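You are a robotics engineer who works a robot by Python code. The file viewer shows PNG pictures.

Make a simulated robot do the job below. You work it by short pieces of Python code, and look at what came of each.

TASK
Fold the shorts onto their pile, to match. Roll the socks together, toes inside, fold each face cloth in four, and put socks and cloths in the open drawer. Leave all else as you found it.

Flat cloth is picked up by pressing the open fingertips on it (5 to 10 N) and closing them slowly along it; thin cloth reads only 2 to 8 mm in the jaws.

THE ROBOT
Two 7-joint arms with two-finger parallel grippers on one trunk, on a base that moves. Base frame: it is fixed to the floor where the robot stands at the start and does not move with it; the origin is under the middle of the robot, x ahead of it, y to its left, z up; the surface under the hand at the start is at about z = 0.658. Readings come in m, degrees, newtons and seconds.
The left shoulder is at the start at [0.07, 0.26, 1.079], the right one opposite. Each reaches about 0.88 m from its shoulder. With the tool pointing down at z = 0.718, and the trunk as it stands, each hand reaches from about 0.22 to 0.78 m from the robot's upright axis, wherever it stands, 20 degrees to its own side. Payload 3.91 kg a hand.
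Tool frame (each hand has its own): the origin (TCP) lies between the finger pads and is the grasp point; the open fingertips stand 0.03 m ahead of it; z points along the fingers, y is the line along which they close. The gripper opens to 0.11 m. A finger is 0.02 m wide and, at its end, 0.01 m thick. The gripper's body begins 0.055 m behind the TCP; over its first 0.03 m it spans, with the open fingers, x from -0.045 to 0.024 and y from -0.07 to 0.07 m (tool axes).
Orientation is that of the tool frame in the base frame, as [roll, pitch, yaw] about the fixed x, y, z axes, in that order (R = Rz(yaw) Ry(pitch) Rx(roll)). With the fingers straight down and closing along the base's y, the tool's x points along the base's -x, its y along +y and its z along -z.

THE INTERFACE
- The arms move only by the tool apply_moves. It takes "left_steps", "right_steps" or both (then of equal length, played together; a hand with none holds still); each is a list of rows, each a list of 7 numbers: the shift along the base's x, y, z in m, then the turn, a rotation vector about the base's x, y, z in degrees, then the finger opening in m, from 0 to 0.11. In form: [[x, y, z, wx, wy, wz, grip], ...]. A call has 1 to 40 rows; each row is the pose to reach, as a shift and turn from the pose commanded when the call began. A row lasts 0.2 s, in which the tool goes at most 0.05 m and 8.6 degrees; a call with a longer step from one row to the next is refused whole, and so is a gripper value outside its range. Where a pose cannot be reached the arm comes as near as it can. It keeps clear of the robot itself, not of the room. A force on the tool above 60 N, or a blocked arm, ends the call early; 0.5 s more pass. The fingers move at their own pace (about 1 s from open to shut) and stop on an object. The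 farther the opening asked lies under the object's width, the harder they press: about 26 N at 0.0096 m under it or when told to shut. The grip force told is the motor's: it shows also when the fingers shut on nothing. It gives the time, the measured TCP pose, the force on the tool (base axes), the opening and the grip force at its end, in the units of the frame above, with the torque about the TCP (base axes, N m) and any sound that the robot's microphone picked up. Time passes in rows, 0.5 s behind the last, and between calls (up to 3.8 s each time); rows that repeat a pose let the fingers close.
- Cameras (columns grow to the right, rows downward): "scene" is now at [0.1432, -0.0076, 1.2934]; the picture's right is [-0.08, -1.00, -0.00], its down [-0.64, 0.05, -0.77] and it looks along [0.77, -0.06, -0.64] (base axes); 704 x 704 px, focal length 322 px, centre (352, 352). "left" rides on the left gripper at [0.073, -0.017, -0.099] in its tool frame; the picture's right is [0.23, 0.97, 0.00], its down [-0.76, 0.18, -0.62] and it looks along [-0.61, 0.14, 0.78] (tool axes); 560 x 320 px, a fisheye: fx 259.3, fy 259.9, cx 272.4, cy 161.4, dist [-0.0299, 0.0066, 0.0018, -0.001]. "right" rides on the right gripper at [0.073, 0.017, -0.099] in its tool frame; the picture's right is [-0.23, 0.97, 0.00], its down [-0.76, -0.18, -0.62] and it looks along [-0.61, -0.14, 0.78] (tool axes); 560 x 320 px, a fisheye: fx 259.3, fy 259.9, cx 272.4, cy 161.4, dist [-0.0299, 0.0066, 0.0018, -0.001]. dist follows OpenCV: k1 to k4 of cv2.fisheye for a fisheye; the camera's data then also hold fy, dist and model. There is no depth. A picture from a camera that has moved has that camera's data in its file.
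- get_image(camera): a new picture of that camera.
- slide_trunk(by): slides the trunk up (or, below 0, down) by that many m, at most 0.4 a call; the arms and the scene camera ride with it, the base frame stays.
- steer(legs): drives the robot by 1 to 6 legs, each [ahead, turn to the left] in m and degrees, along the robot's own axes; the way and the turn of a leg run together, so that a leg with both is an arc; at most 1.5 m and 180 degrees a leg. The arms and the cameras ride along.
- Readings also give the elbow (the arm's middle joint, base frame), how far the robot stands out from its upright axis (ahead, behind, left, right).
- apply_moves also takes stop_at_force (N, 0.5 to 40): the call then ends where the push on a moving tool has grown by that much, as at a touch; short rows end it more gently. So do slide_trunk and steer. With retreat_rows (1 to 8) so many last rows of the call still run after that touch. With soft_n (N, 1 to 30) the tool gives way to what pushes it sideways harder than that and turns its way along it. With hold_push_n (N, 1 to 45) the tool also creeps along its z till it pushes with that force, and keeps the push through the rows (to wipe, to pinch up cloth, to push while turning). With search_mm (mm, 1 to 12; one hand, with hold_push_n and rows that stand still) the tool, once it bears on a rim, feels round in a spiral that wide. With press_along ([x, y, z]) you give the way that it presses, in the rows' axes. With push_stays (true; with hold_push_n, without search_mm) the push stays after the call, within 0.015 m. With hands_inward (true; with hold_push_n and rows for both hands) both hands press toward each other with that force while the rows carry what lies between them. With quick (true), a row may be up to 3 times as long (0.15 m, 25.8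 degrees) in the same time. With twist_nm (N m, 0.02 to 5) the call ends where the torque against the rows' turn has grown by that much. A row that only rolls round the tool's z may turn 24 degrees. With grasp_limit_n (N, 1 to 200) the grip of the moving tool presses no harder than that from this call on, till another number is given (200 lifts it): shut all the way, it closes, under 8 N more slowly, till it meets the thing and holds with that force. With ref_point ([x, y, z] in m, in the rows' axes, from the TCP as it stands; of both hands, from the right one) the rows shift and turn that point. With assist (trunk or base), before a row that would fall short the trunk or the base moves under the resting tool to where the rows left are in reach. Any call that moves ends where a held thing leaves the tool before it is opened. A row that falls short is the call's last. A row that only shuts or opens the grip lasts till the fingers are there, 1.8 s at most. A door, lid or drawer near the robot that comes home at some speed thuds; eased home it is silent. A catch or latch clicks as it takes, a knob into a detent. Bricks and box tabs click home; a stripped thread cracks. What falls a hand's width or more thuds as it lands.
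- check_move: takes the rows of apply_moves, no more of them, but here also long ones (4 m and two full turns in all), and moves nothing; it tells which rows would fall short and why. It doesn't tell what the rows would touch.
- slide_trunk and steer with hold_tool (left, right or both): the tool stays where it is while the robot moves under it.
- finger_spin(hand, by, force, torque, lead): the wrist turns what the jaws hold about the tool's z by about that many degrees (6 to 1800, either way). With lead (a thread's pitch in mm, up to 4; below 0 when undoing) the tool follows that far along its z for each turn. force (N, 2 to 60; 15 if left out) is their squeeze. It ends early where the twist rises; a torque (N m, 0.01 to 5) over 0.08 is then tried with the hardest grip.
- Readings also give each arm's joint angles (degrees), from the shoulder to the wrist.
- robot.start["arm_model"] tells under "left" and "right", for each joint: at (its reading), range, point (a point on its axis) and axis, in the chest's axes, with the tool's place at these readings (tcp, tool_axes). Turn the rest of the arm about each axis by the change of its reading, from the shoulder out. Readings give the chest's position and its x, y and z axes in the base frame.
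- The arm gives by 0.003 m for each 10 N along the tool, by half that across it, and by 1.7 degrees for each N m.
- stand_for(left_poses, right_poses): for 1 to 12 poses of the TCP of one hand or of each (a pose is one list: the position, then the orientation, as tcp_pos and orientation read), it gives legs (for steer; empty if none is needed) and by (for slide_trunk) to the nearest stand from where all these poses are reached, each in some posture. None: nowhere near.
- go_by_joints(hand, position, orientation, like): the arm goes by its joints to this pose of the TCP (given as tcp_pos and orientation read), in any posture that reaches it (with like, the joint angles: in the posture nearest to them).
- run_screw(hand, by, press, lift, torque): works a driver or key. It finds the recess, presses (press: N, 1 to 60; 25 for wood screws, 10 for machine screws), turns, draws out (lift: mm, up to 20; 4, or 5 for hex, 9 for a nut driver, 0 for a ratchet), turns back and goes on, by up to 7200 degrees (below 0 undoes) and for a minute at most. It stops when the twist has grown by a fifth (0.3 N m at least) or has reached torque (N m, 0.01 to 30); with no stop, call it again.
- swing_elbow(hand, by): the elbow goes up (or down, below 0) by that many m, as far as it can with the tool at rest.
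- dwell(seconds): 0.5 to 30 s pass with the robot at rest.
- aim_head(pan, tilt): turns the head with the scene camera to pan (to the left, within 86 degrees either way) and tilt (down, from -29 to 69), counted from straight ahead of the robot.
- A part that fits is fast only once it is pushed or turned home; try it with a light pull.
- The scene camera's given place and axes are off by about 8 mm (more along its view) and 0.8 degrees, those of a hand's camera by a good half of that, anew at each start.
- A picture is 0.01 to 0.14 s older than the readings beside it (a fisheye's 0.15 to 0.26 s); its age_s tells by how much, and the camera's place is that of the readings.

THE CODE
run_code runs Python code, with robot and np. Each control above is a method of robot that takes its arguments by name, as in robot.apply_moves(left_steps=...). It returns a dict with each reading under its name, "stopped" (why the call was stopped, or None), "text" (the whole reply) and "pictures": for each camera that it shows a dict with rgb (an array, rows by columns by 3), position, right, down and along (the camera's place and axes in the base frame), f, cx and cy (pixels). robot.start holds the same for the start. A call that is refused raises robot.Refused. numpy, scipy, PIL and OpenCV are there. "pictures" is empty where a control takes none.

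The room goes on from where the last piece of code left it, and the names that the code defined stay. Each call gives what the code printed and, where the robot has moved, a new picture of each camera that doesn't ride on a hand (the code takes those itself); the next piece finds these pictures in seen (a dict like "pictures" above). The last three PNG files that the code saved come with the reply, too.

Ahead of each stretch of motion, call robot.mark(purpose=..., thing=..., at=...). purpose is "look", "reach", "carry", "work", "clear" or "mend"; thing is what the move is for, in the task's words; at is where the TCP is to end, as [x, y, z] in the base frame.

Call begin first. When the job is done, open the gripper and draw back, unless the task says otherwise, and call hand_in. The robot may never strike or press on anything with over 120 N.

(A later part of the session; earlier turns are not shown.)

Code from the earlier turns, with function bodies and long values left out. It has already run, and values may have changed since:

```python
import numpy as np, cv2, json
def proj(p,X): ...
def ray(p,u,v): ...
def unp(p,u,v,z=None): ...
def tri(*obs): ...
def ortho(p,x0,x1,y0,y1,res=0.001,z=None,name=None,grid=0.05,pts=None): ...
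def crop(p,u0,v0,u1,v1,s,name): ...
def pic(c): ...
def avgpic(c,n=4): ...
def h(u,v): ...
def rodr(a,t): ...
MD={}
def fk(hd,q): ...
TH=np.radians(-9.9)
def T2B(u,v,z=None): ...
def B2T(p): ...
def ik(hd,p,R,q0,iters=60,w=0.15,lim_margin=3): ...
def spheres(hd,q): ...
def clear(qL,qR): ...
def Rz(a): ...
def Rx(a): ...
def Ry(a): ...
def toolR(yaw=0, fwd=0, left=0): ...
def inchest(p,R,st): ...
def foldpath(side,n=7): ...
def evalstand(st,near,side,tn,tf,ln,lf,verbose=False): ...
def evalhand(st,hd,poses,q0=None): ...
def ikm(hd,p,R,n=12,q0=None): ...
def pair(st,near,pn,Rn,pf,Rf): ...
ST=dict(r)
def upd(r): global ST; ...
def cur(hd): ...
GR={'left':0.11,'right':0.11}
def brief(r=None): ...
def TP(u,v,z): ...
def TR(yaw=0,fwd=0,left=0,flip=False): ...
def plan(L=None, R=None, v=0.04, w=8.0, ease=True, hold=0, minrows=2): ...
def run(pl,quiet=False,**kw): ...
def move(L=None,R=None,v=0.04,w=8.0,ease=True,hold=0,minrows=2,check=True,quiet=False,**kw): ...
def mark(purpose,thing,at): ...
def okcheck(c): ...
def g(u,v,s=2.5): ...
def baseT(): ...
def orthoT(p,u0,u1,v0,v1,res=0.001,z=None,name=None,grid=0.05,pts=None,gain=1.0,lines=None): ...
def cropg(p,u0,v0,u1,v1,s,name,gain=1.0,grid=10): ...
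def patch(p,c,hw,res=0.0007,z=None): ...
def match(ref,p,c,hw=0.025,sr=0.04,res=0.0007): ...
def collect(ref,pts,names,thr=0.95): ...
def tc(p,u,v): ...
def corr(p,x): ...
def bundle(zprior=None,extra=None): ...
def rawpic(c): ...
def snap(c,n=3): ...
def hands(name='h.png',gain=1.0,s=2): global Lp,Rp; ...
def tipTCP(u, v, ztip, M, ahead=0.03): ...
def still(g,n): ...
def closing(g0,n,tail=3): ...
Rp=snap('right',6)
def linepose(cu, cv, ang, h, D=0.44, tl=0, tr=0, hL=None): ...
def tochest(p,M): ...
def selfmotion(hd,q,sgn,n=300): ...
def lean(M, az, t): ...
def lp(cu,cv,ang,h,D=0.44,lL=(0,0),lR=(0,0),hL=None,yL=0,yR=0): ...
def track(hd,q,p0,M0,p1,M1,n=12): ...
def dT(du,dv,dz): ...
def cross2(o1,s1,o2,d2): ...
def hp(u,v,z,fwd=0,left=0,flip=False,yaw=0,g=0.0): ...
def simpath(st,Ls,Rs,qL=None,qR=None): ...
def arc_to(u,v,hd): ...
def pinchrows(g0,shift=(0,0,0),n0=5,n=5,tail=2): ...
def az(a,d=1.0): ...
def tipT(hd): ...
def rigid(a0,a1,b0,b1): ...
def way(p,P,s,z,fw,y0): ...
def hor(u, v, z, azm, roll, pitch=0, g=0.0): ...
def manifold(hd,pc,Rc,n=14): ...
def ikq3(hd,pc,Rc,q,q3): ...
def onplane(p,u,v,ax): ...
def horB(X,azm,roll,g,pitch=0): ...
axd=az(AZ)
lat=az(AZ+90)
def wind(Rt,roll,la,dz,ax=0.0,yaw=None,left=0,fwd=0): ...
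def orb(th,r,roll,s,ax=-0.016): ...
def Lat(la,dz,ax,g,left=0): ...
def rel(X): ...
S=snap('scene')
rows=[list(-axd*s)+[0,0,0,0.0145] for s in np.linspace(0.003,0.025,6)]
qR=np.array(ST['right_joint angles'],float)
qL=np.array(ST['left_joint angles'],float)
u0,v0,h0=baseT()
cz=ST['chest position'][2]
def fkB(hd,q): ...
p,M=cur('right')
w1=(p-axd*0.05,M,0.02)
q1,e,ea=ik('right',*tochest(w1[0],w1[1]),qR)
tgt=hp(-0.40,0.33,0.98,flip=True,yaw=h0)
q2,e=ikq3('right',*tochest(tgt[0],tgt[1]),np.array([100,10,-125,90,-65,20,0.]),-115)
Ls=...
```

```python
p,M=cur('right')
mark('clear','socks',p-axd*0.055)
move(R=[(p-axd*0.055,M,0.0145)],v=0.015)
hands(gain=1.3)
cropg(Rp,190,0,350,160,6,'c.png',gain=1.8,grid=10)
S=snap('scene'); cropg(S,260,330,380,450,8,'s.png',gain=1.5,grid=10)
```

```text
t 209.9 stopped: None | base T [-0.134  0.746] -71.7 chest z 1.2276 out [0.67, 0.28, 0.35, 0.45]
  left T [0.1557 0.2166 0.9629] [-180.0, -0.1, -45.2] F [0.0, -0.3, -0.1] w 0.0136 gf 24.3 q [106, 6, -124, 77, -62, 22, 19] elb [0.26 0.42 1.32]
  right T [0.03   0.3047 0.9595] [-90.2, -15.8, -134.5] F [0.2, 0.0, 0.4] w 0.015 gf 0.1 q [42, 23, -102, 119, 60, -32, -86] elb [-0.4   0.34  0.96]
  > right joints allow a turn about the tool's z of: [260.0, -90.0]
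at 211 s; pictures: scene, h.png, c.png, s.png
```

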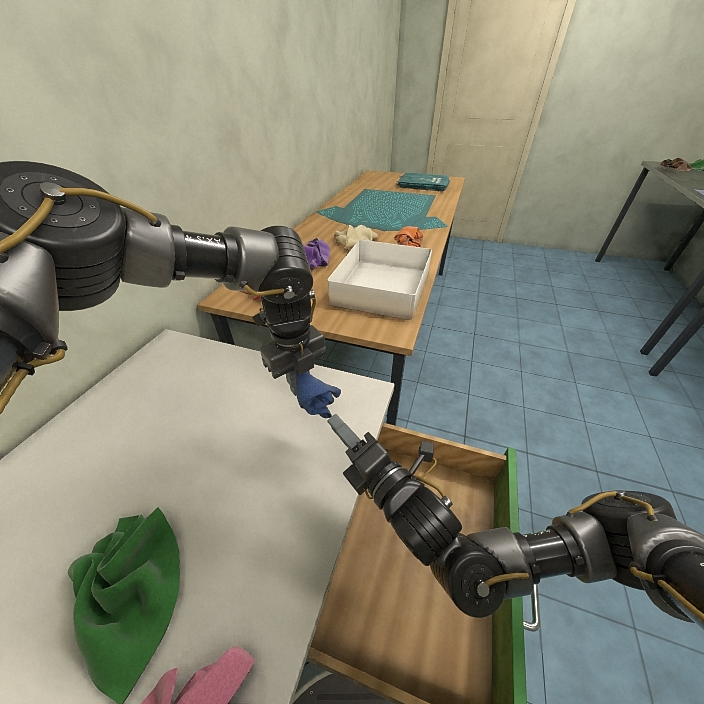

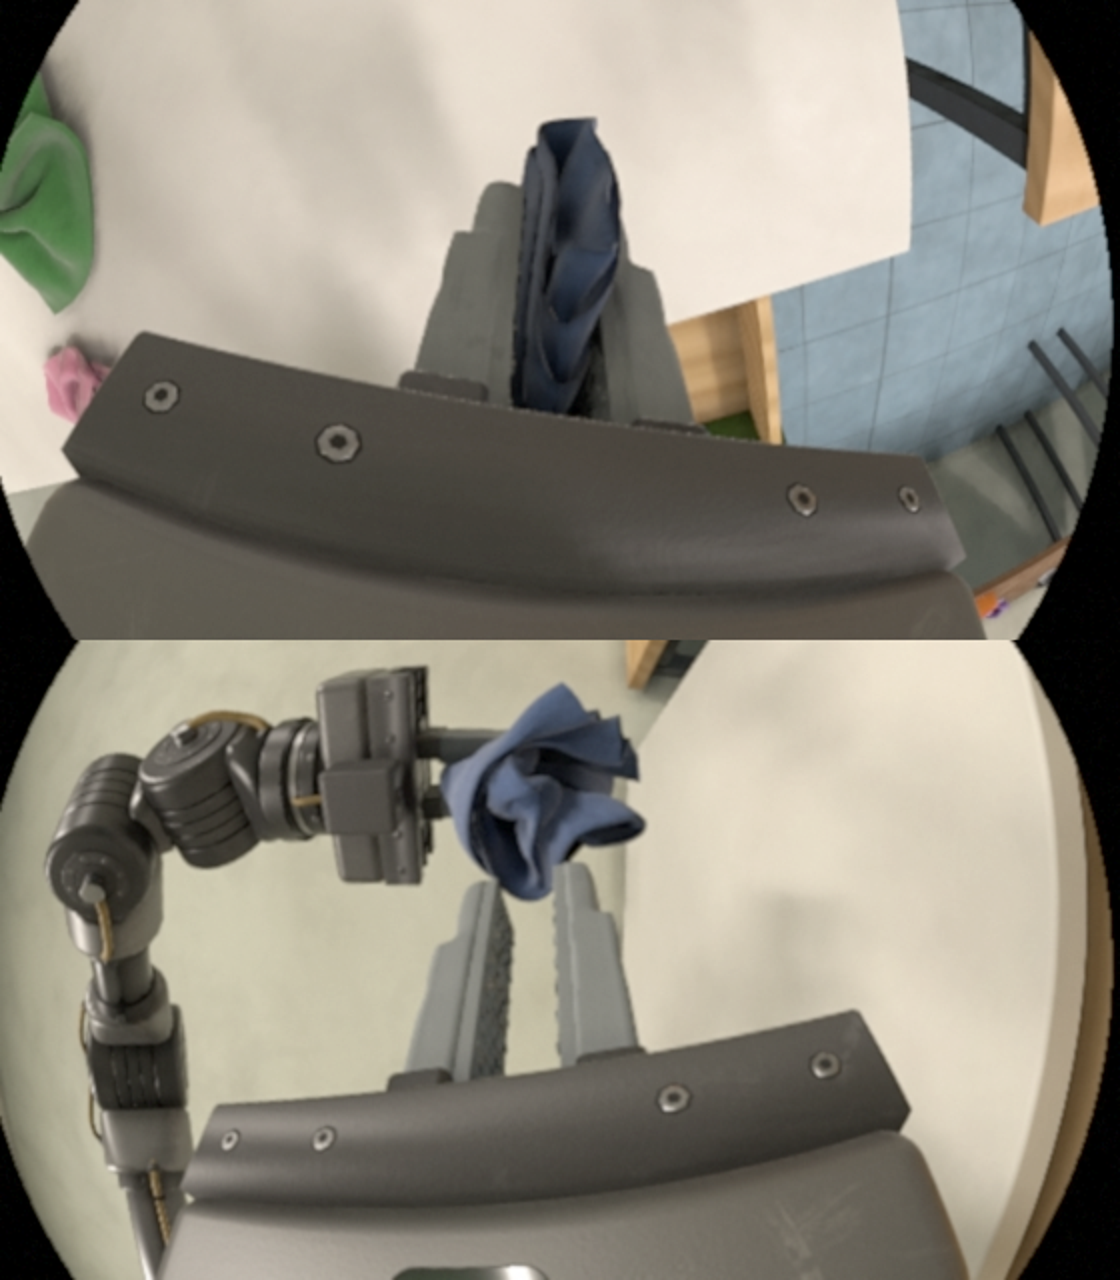

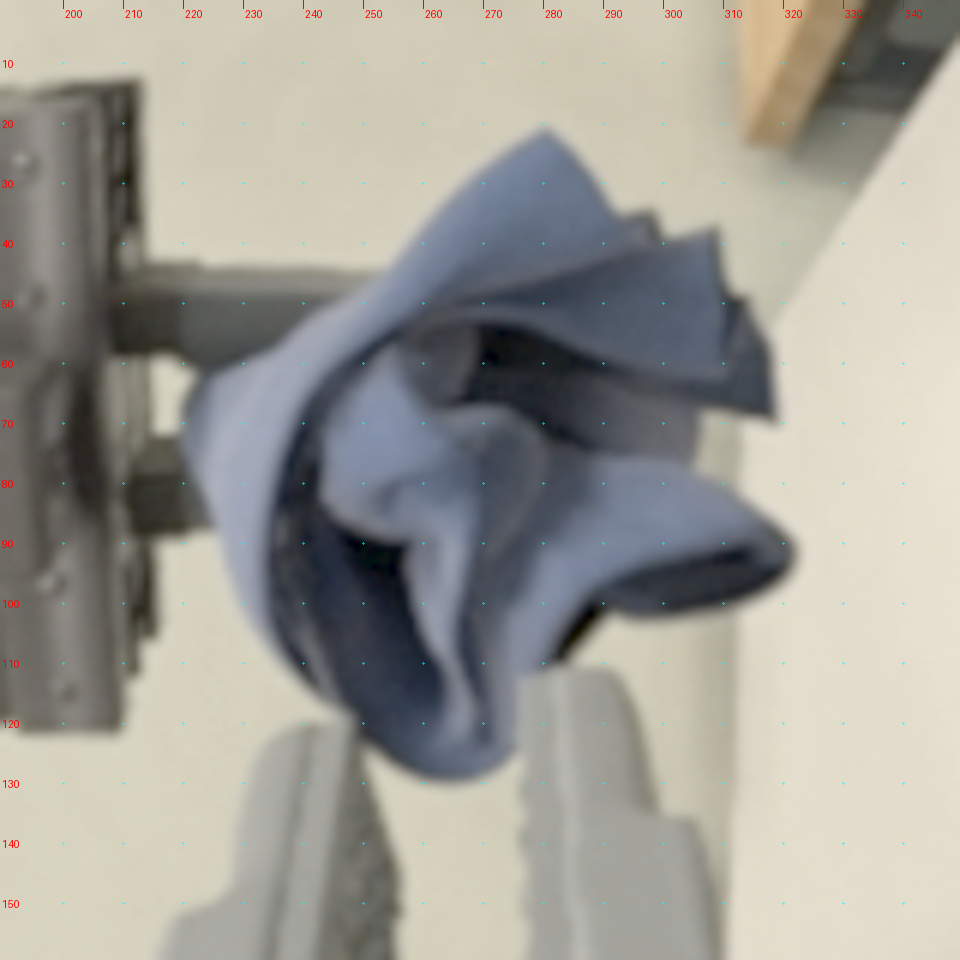

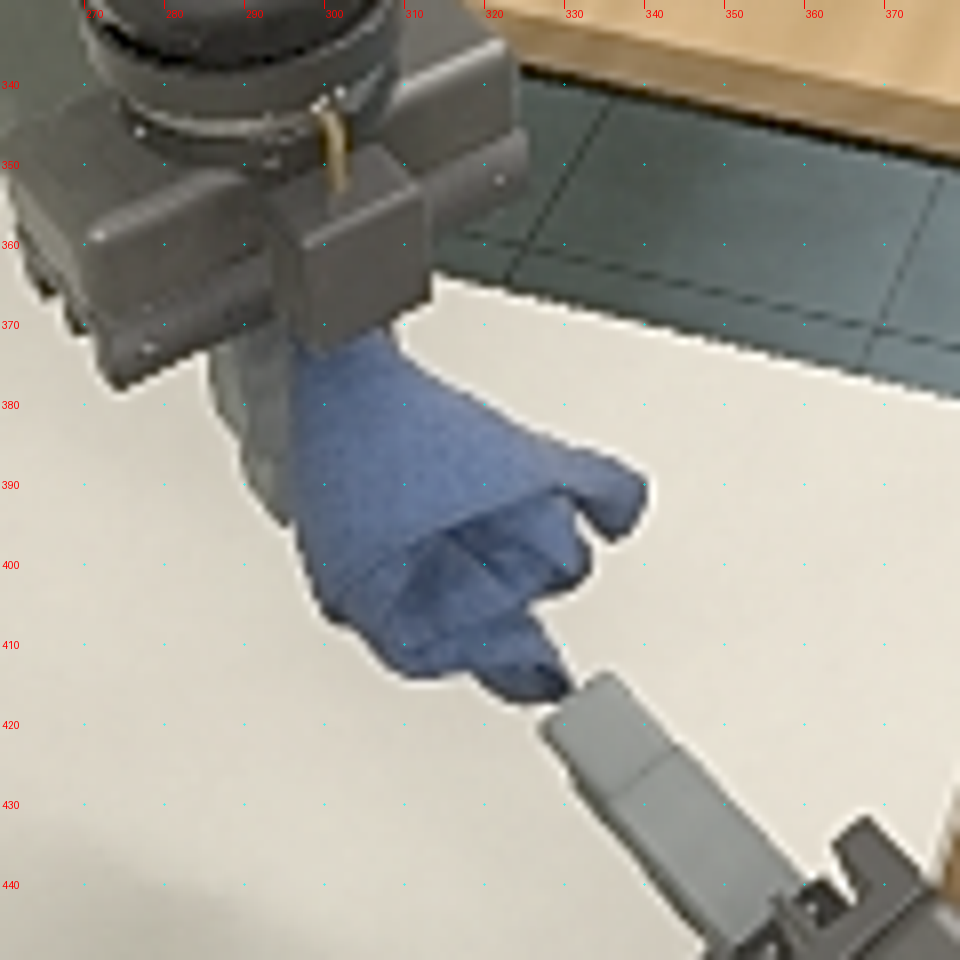

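```python
pL,ML=cur('left'); tipL=pL+ML[:,2]*0.03
def rel(X): d=X-tipL; return np.array([d@axd,d@lat,d[2]]).round(3)
def atax(p,u,v,a):
    d=ray(p,u,v); o=np.array(p['position']); t=(a-(o-tipL)@axd)/(d@axd); return rel(o+d*t)
for nm,(u,v),a in [('bottom loop',(322,92),-0.06),('cuff1',(280,21),-0.06),('cuff2',(308,38),-0.03),('cuff3',(318,68),0.0),('left',(264,129),-0.07),('top',(220,68),0.0),('topnear',(234,95),-0.06)]:
    print(nm,atax(Rp,u,v,a),atax(Rp,u,v,a-0.02))
print([ (lambda X:(rel(X[0]),np.round(X[1],4)))(tri((Rp,*a),(S,*b))) for a,b in [((280,21),(340,390)),((322,92),(329,416)),((264,129),(311,413))]])
orthoT(S,-0.42,0.1,0.05,0.7,res=0.0007,z=0.658,name='o1.png')
orthoT(S,-0.42,0.1,0.05,0.7,res=0.0007,z=0.755,name='o2.png')
```

```text
bottom loop [-0.06 -0.   -0.02] [-0.08  -0.009 -0.016]
cuff1 [-0.06  -0.057  0.018] [-0.08  -0.06   0.019]
cuff2 [-0.03  -0.04  -0.009] [-0.05  -0.044 -0.005]
cuff3 [-0.    -0.003 -0.027] [-0.02  -0.009 -0.023]
left [-0.07   0.032  0.027] [-0.09   0.02   0.027]
top [-0.     0.002  0.075] [-0.02  -0.005  0.071]
topnear [-0.06   0.006  0.053] [-0.08  -0.003  0.05 ]
[(array([-0.064, -0.057,  0.018]), array([0.001, 0.001])), (array([-0.086, -0.013, -0.013]), array([0.0019, 0.0019])), (array([-0.085,  0.023,  0.027]), array([0.0001, 0.0001]))]
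at 211 s; pictures: o1.png, o2.png
```

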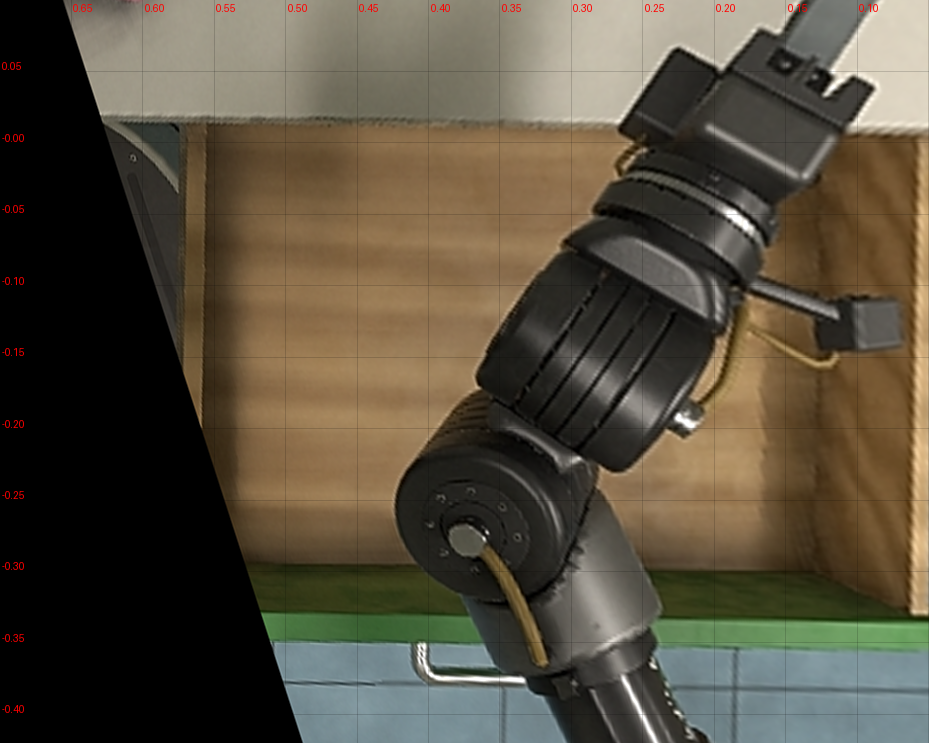

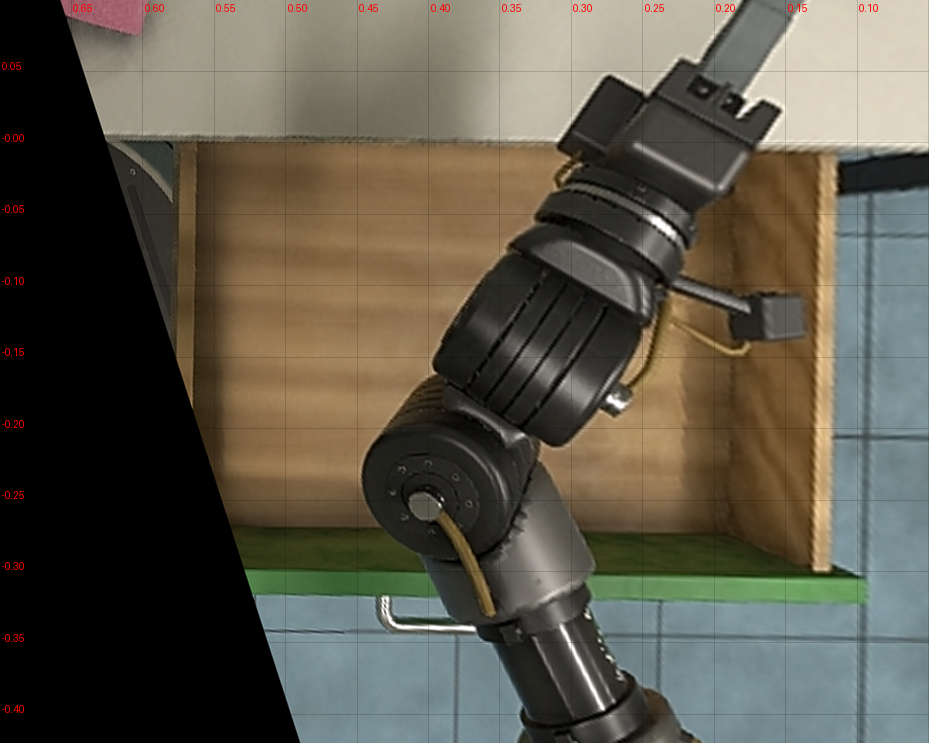

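```python
qR=np.array(ST['right_joint angles'],float); qL=np.array(ST['left_joint angles'],float)
tgt=hp(-0.43,0.19,0.93,flip=True,yaw=h0)
q2,e=ikq3('right',*tochest(tgt[0],tgt[1]),np.array([100,10,-125,90,-65,20,0.]),-120); print(q2.round(),e)
Rs=[]
for s in np.linspace(0,1,7)[1:]:
    q=qR+(q2-qR)*s; t,R,pts=fkB('right',q); Rs.append((t,R,0.0145+s*0.03)); print(round(s,2),B2T(t+R[:,2]*0.03).round(3),(Rz(-np.degrees(TH))@R[:,2]).round(2),B2T(pts[3]).round(2),np.round(clear(qL,q),3))
tl=tipT('left')
Ls=[hp(tl[0],tl[1],tl[2],flip=True,yaw=-35),hp(tl[0]-0.005,tl[1],tl[2],flip=True,yaw=-42),hp(0.12,0.215,0.93,flip=True,yaw=-62),hp(0.07,0.215,0.93,flip=True,yaw=-85),hp(0.01,0.22,0.92,flip=True,yaw=-108),hp(-0.06,0.22,0.90,left=5,flip=True,yaw=-132),hp(-0.12,0.21,0.85,left=18,flip=True,yaw=-158),hp(-0.135,0.195,0.77,left=34,flip=True,yaw=-180),hp(-0.135,0.22,0.684,left=38,flip=True,yaw=-180)]
Rs=Rs+[Rs[-1]]*3
simpath((u0,v0,h0,cz),Ls,Rs,qL,qR)
pl=plan(Ls[:8],Rs[:8],v=0.04,w=8); print(len(pl['left_steps'])); print(robot.check_move(**pl)['text'][:600])
pl=plan(Ls,Rs,v=0.04,w=8); print(len(pl['left_steps'])); print(robot.check_move(**pl)['text'][:600])
```

```text
[ 112.   64. -121.  112.  -76.    4.  -45.] 0.00020093254311345907
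0.17 [0.067 0.295 0.958] [ 0.94 -0.32 -0.06] [-0.43  0.29  1.02] [0.096 0.142]
0.33 [0.037 0.284 0.923] [ 0.95 -0.14 -0.28] [-0.46  0.26  1.08] [0.116 0.19 ]
0.5 [-0.039  0.247  0.885] [ 0.82 -0.07 -0.57] [-0.5   0.26  1.15] [0.179 0.19 ]
0.67 [-0.156  0.203  0.869] [ 0.57 -0.08 -0.81] [-0.54  0.27  1.21] [0.255 0.19 ]
0.83 [-0.294  0.177  0.887] [ 0.28 -0.08 -0.96] [-0.58  0.29  1.25] [0.343 0.19 ]
1.0 [-0.43  0.19  0.93] [-0. -0. -1.] [-0.61  0.33  1.28] [0.438 0.19 ]
 l [106, 6, -123, 78, -62, 22, 19] e0.000/0 d0.551 elb[0.26 0.42 1.31] r [56, 29, -109, 118, 40, -27, -79] e0.000/0 d0.409 elb[-0.42  0.28  1.02] [0.096 0.14 ]
 l [106, 5, -124, 78, -61, 22, 14] e0.000/0 d0.550 elb[0.26 0.41 1.32] r [70, 35, -115, 117, 20, -21, -71] e0.000/0 d0.417 elb[-0.45  0.25  1.1 ] [0.112 0.19 ]
 l [107, 1, -127, 79, -57, 24, -2] e0.000/0 d0.552 elb[0.23 0.41 1.32] r [83, 41, -122, 116, -1, -14, -63] e0.000/0 d0.423 elb[-0.48  0.24  1.18] [0.138 0.182]
 l [109, -5, -129, 78, -53, 26, -18] e0.000/0 d0.556 elb[0.19 0.4  1.33] r [97, 47, -129, 115, -21, -7, -56] e0.000/0 d0.425 elb[-0.52  0.25  1.24] [0.157 0.172]
 l [109, -13, -131, 77, -49, 28, -33] e0.000/0 d0.562 elb[0.14 0.4  1.33] r [111, 53, -136, 114, -42, 0, -48] e0.000/0 d0.425 elb[-0.56  0.28  1.29] [0.188 0.161]
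 l [98, -20, -114, 65, -71, 14, -64] e0.000/0 d0.578 elb[0.09 0.39 1.26] r [125, 59, -143, 114, -63, 7, -42] e0.000/0 d0.421 elb[-0.6   0.32  1.33] [0.208 0.157]
 l [77, -20, -91, 64, -81, -30, -96] e0.006/5 d0.571 elb[0.09 0.39 1.15] r [125, 59, -143, 114, -63, 7, -42] e0.000/0 d0.421 elb[-0.6   0.32  1.33] [0.145 0.151]
 l [70, -19, -108, 66, -56, -43, -119] e0.000/0 d0.587 elb[0.09 0.41 1.1 ] r [125, 59, -143, 114, -63, 7, -42] e0.000/0 d0.421 elb[-0.6   0.32  1.33] [0.185 0.141]
 l [62, -20, -121, 62, -39, -48, -125] e0.000/0 d0.612 elb[0.08 0.43 1.05] r [125, 59, -143, 114, -63, 7, -42] e0.000/0 d0.421 elb[-0.6   0.32  1.33] [0.243 0.119]
29
left hand would fall short: row 23, 24, 25 (row 23: joint 2, 5 at its end (1 is at the shoulder); short by 0.02 m and 6.0 degrees; the last pose is in reach with the trunk moved by -0.1 m; with assist the robot looks for a place from which the rows are in reach)
30
left hand would fall short: row 22, 23, 24 (row 22: joint 2, 5 at its end (1 is at the shoulder); short by 0.022 m and 7.0 degrees; the last pose is in reach with the trunk moved by -0.2 m; with assist the robot looks for a place from which the rows are in reach)
at 212 s; pictures: scene
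```

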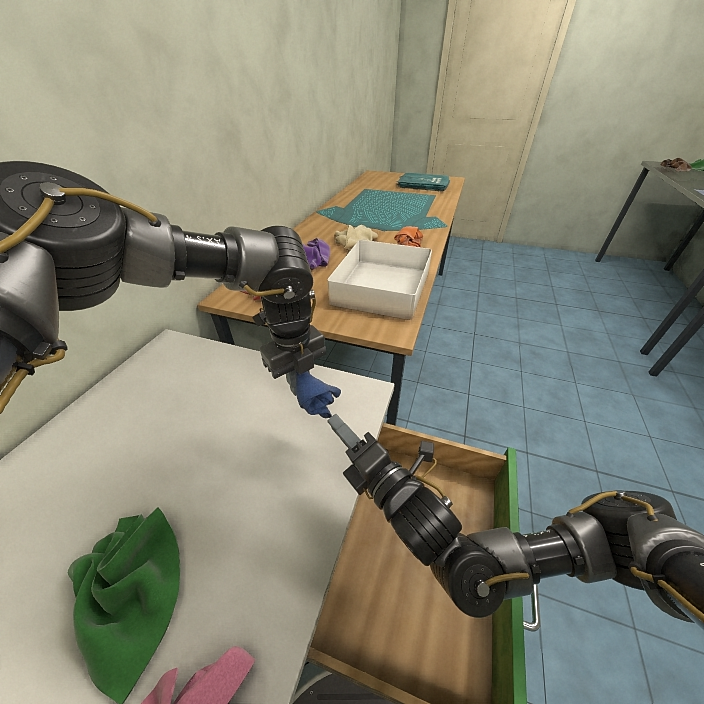

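```python
off=[dT(-0.03,0,0),dT(-0.03,0,0.02),dT(-0.03,0,0.04),dT(-0.02,0,0.05),dT(0,0,0.035),dT(0,0,0)]
Rs2=[(w[0]+o,w[1],w[2]) for w,o in zip(Rs[:6],off)]; Rs2+=[Rs2[-1]]*3
for l6,l7,u6,u7 in [(10,25,-0.045,-0.09),(14,28,-0.04,-0.085),(18,30,-0.04,-0.085)]:
    Ls=[hp(tl[0],tl[1],tl[2],flip=True,yaw=-35),hp(tl[0]-0.003,tl[1],tl[2],flip=True,yaw=-40),hp(0.125,0.215,0.93,flip=True,yaw=-60),hp(0.075,0.215,0.93,flip=True,yaw=-85),hp(0.02,0.22,0.92,left=l6/3,flip=True,yaw=-108),hp(u6,0.22,0.895,left=l6,flip=True,yaw=-132),hp(u7,0.205,0.85,left=l7,flip=True,yaw=-158),hp(-0.13,0.19,0.755,left=38,flip=True,yaw=-180),hp(-0.135,0.215,0.684,left=38,flip=True,yaw=-180)]
    pl=plan(Ls,Rs2,v=0.04,w=8); print(len(pl['left_steps']),robot.check_move(**pl)['text'][:600])
simpath((u0,v0,h0,cz),Ls,Rs2,qL,qR)
```

```text
30 every row is in reach
29 every row is in reach
29 every row is in reach
 l [106, 6, -123, 78, -62, 22, 19] e0.000/0 d0.551 elb[0.26 0.42 1.31] r [55, 33, -110, 121, 41, -25, -81] e0.000/0 d0.394 elb[-0.45  0.29  1.03] [0.121 0.131]
 l [106, 6, -124, 78, -61, 22, 15] e0.000/0 d0.550 elb[0.26 0.42 1.32] r [72, 40, -116, 122, 19, -20, -71] e0.000/0 d0.393 elb[-0.48  0.26  1.12] [0.134 0.19 ]
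 l [107, 2, -127, 79, -57, 24, 0] e0.000/0 d0.552 elb[0.24 0.41 1.32] r [89, 47, -122, 122, -4, -13, -61] e0.000/0 d0.394 elb[-0.52  0.25  1.21] [0.148 0.183]
 l [109, -4, -129, 79, -53, 26, -18] e0.000/0 d0.555 elb[0.2  0.4  1.33] r [104, 52, -128, 119, -27, -4, -53] e0.000/0 d0.403 elb[-0.55  0.27  1.27] [0.172 0.172]
 l [111, -15, -133, 78, -51, 26, -32] e0.000/0 d0.559 elb[0.13 0.4  1.33] r [115, 54, -135, 116, -46, 3, -46] e0.000/0 d0.415 elb[-0.57  0.29  1.31] [0.186 0.156]
 l [94, -20, -109, 70, -81, -5, -60] e0.001/0 d0.557 elb[0.09 0.38 1.24] r [124, 59, -143, 114, -63, 7, -42] e0.000/0 d0.421 elb[-0.6   0.32  1.33] [0.206 0.158]
 l [80, -20, -101, 71, -81, -36, -84] e0.001/1 d0.553 elb[0.09 0.39 1.16] r [124, 59, -143, 114, -63, 7, -42] e0.000/0 d0.421 elb[-0.6   0.32  1.33] [0.166 0.154]
 l [71, -20, -116, 67, -49, -44, -117] e0.000/0 d0.591 elb[0.09 0.41 1.1 ] r [124, 59, -143, 114, -63, 7, -42] e0.000/0 d0.421 elb[-0.6   0.32  1.33] [0.203 0.14 ]
 l [61, -20, -120, 60, -38, -47, -126] e0.000/0 d0.615 elb[0.08 0.43 1.05] r [124, 59, -143, 114, -63, 7, -42] e0.000/0 d0.421 elb[-0.6   0.32  1.33] [0.243 0.119]
at 212 s; pictures: scene
```

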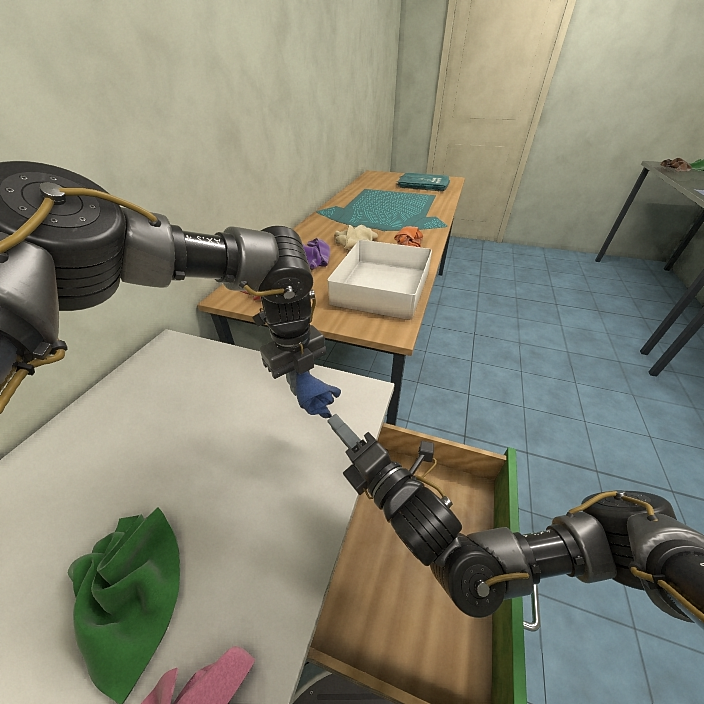

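```python
l6,l7,u6,u7=(13,28,-0.04,-0.085)
Ls=[hp(tl[0],tl[1],tl[2],flip=True,yaw=-35),hp(tl[0]-0.003,tl[1],tl[2],flip=True,yaw=-40),hp(0.125,0.215,0.93,flip=True,yaw=-60),hp(0.075,0.215,0.93,flip=True,yaw=-85),hp(0.02,0.22,0.92,left=l6/3,flip=True,yaw=-108),hp(u6,0.22,0.895,left=l6,flip=True,yaw=-132),hp(u7,0.205,0.85,left=l7,flip=True,yaw=-158),hp(-0.13,0.19,0.755,left=38,flip=True,yaw=-180)]
mark('carry','socks',hp(-0.135,0.215,0.684,left=38,flip=True,yaw=-180)[0])
move(L=Ls,R=Rs2[:8],v=0.04,w=7)
hands(gain=1.3)
S=snap('scene'); cropg(S,300,350,560,610,4,'s.png',gain=1.4,grid=0)
```

```text
t 218.2 stopped: None | base T [-0.134  0.746] -71.7 chest z 1.228 out [0.55, 0.28, 0.33, 0.67]
  left T [-0.1295  0.2083  0.7783] [-142.3, -0.2, 170.5] F [0.0, -0.3, -0.1] w 0.0129 gf 22.3 q [70, -20, -114, 66, -49, -45, -120] elb [0.09 0.41 1.1 ]
  right T [-0.4297  0.1905  0.9604] [179.7, -0.1, -81.4] F [0.4, 0.0, 0.0] w 0.0437 gf 0.0 q [116, 63, -128, 112, -72, 5, -44] elb [-0.61  0.33  1.3 ]
  > left joints allow a turn about the tool's z of: [60.0, -190.0]
  > right joints allow a turn about the tool's z of: [210.0, -130.0]
at 219 s; pictures: scene, h.png, s.png
```

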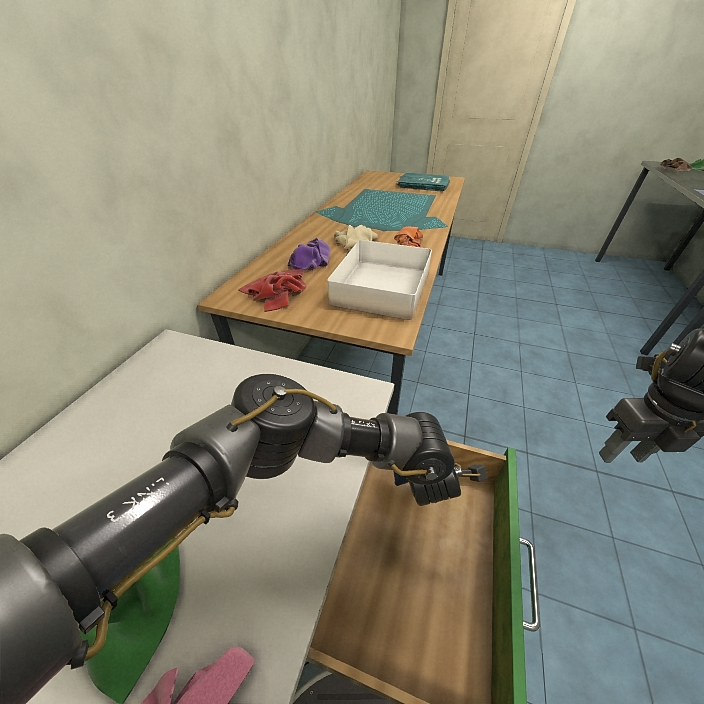

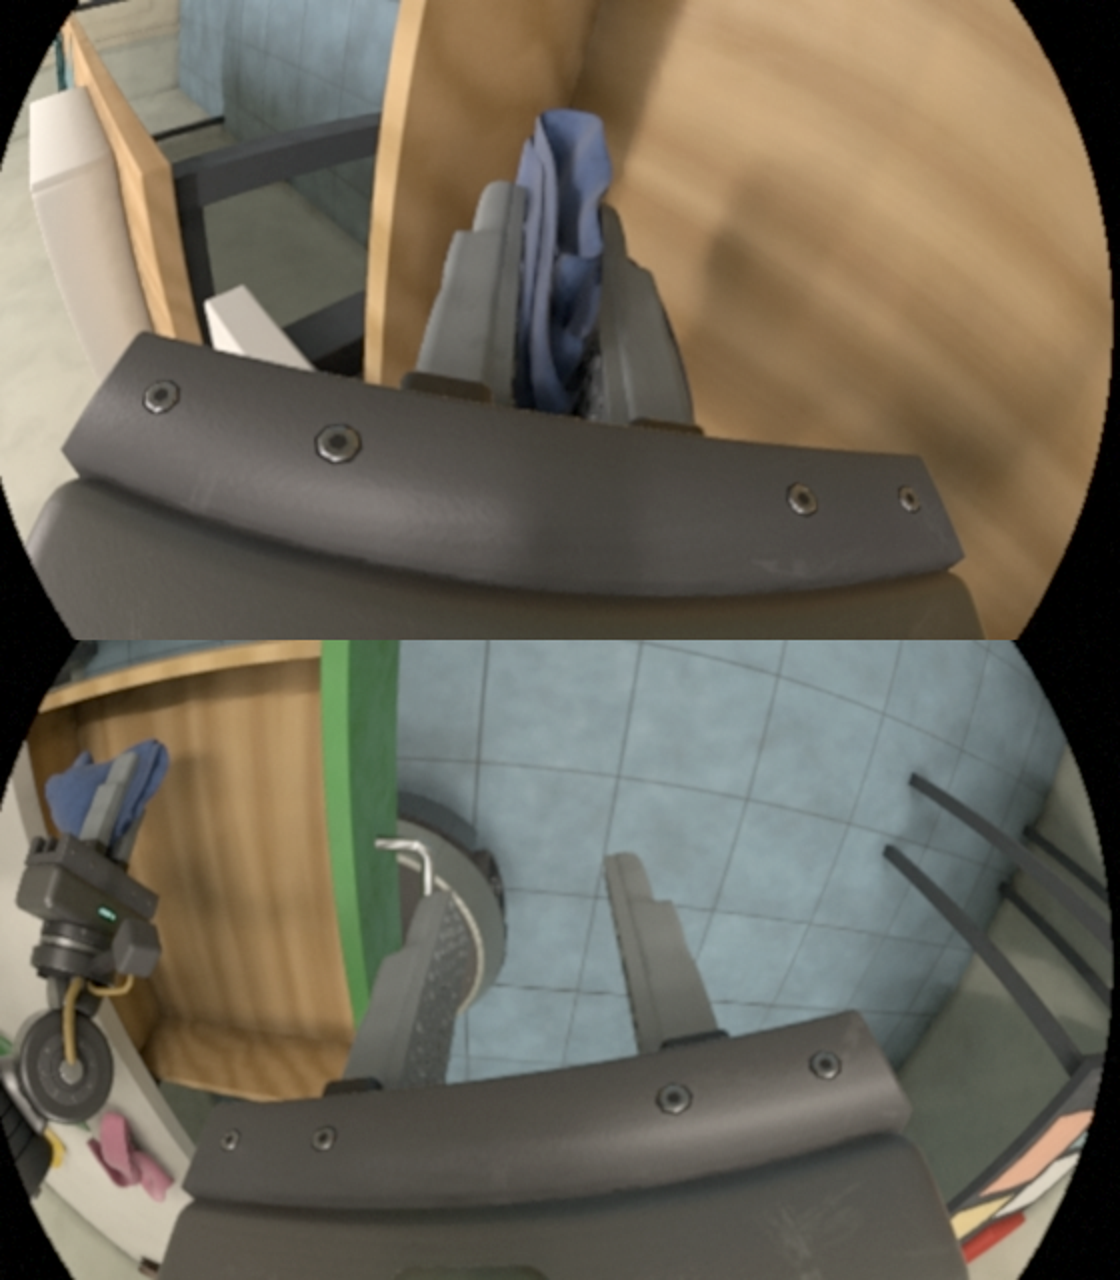

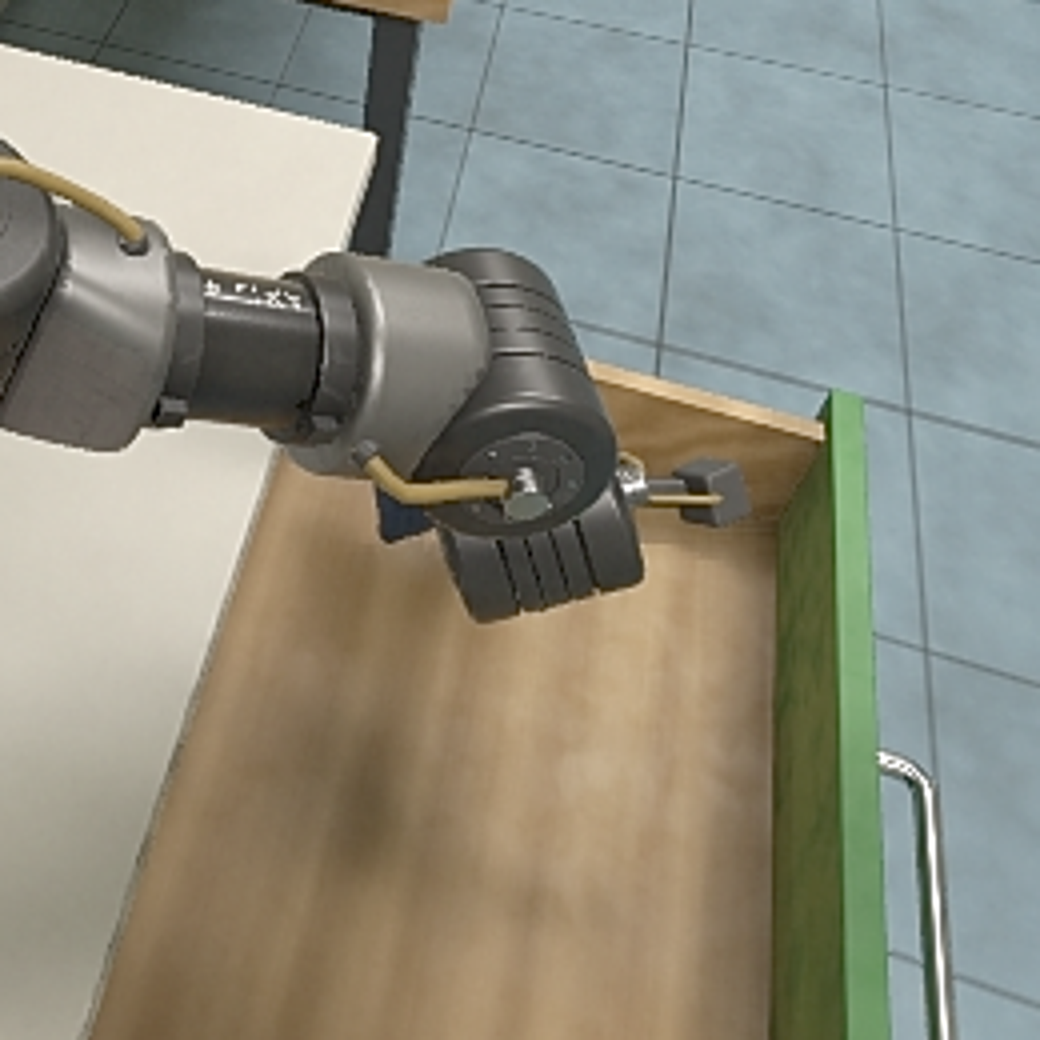

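```python
Ls=[hp(-0.132,0.182,0.712,left=38,flip=True,yaw=-180),hp(-0.134,0.193,0.689,left=38,flip=True,yaw=-180),hp(-0.135,0.21,0.681,left=38,flip=True,yaw=-180)]
mark('carry','socks',Ls[-1][0])
move(L=Ls,v=0.012,stop_at_force=8)
hands(gain=1.3)
cropg(Rp,0,20,160,180,6,'c.png',gain=1.6,grid=0)
```

```text
t 223.6 stopped: None | base T [-0.134  0.746] -71.7 chest z 1.2268 out [0.54, 0.28, 0.33, 0.67]
  left T [-0.1357  0.2284  0.7046] [-141.9, 0.2, 170.1] F [-0.1, -0.3, 0.2] w 0.0129 gf 21.8 q [58, -19, -115, 58, -35, -49, -136] elb [0.09 0.44 1.03]
  right T [-0.4299  0.1905  0.9602] [179.7, -0.1, -81.4] F [0.5, -0.1, -0.1] w 0.0437 gf 0.0 q [116, 63, -128, 112, -72, 5, -44] elb [-0.61  0.33  1.3 ]
  > left joints allow a turn about the tool's z of: [20.0, -120.0]
at 224 s; pictures: scene, h.png, c.png
```

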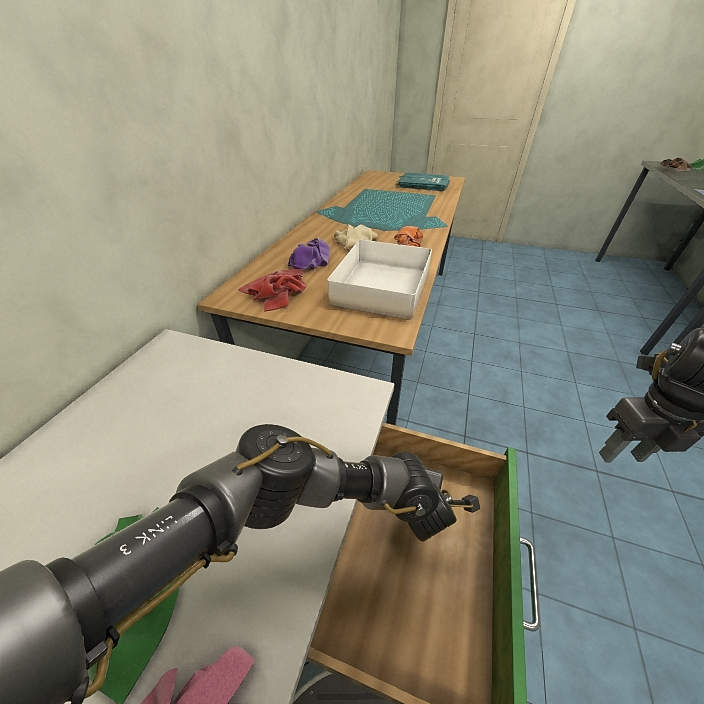

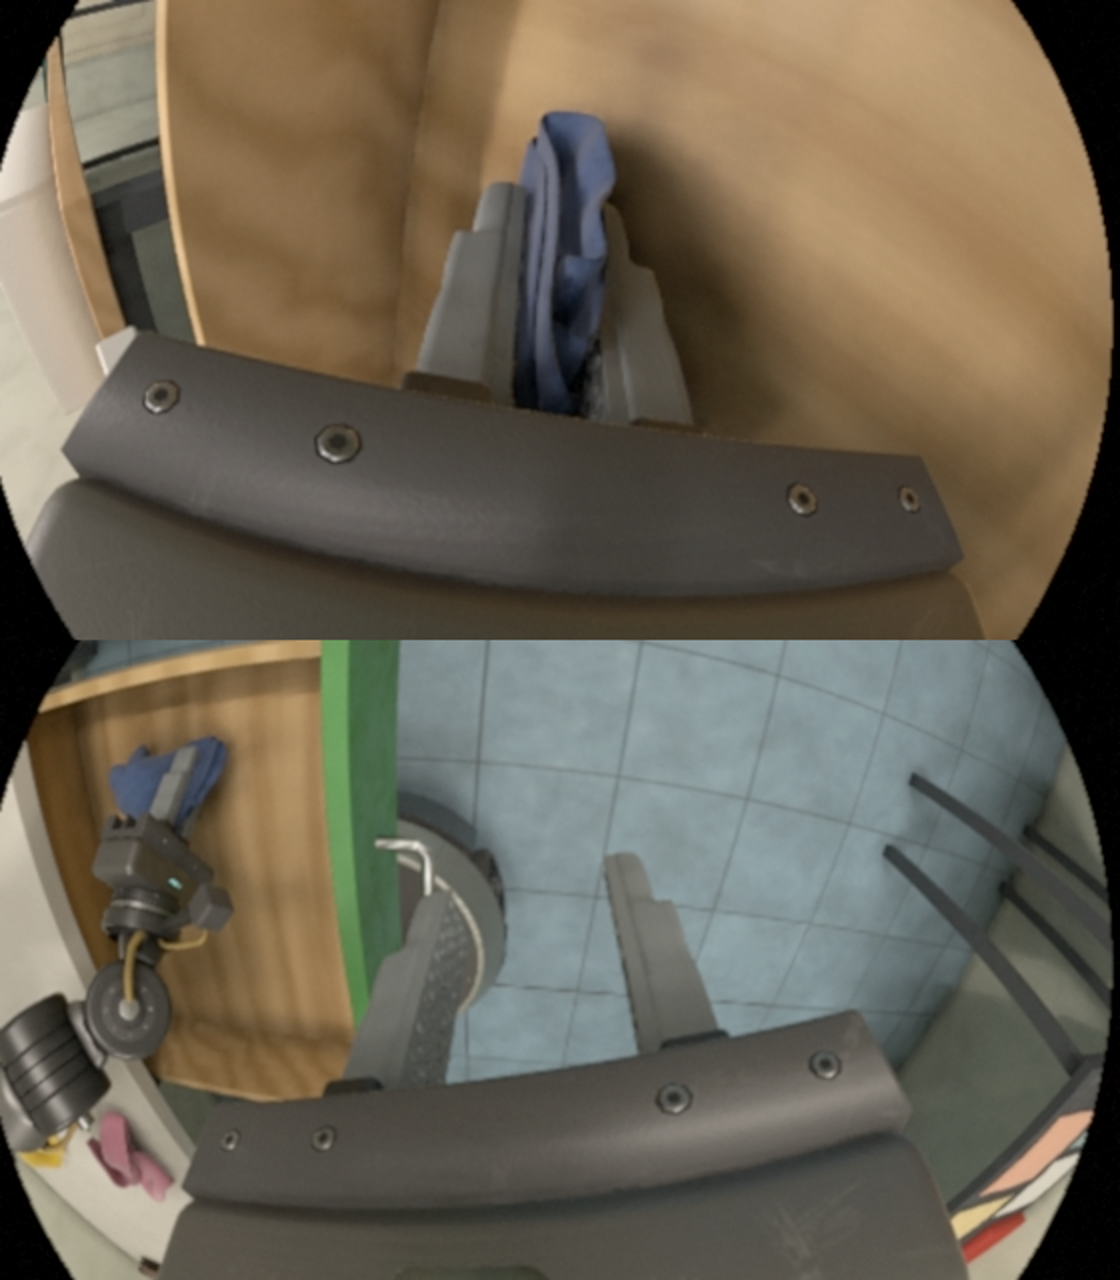

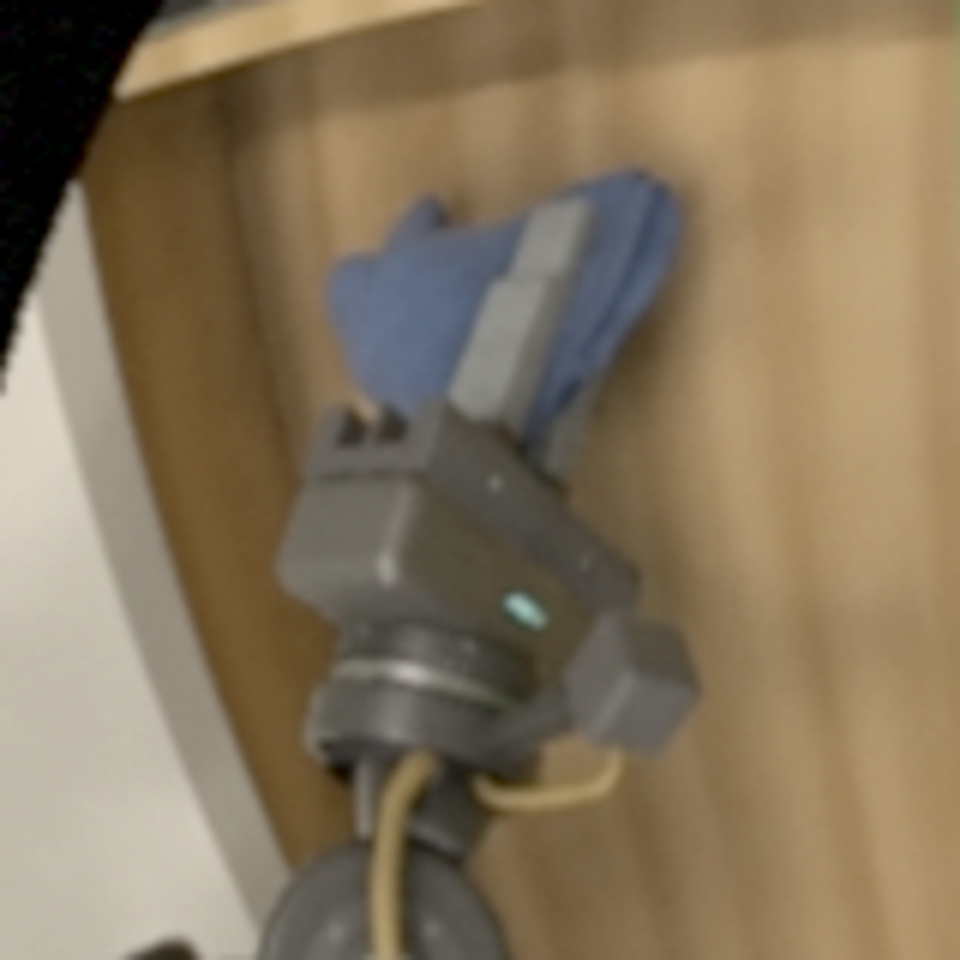

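```python
p,M=cur('left')
e1=p+dT(-0.028,0,0)-M[:,2]*0.018
mark('clear','socks',e1)
pl=plan(L=[(p+dT(-0.012,0,0)-M[:,2]*0.004,M,0.04),(e1,M,0.045)],v=0.008)
GR['left']=0.036
rows=[[0,0,0,0,0,0,0.022],[0,0,0,0,0,0,0.03],[0,0,0,0,0,0,0.036],[0,0,0,0,0,0,0.036]]+plan(L=[(p+dT(-0.012,0,0)-M[:,2]*0.004,M,0.04),(e1,M,0.045)],v=0.008)['left_steps']
GR['left']=0.0
print(robot.check_move(left_steps=rows)['text'][:200])
run(dict(left_steps=rows),stop_at_force=10)
hands(gain=1.3)
cropg(Rp,0,20,160,180,6,'c.png',gain=1.6,grid=0)
```

```text
every row is in reach
t 232.1 stopped: None | base T [-0.134  0.746] -71.7 chest z 1.2269 out [0.54, 0.28, 0.33, 0.67]
  left T [-0.1638  0.2397  0.7193] [-142.0, 0.3, 169.9] F [-0.1, -0.3, 0.0] w 0.0437 gf 0.1 q [54, -19, -106, 59, -35, -56, -145] elb [0.08 0.45 1.01]
  right T [-0.4299  0.1905  0.9602] [179.7, -0.1, -81.4] F [0.3, 0.0, 0.2] w 0.0437 gf 0.1 q [116, 63, -128, 112, -72, 5, -44] elb [-0.61  0.33  1.3 ]
  > left joints allow a turn about the tool's z of: [0.0, -80.0]
at 233 s; pictures: scene, h.png, c.png
```

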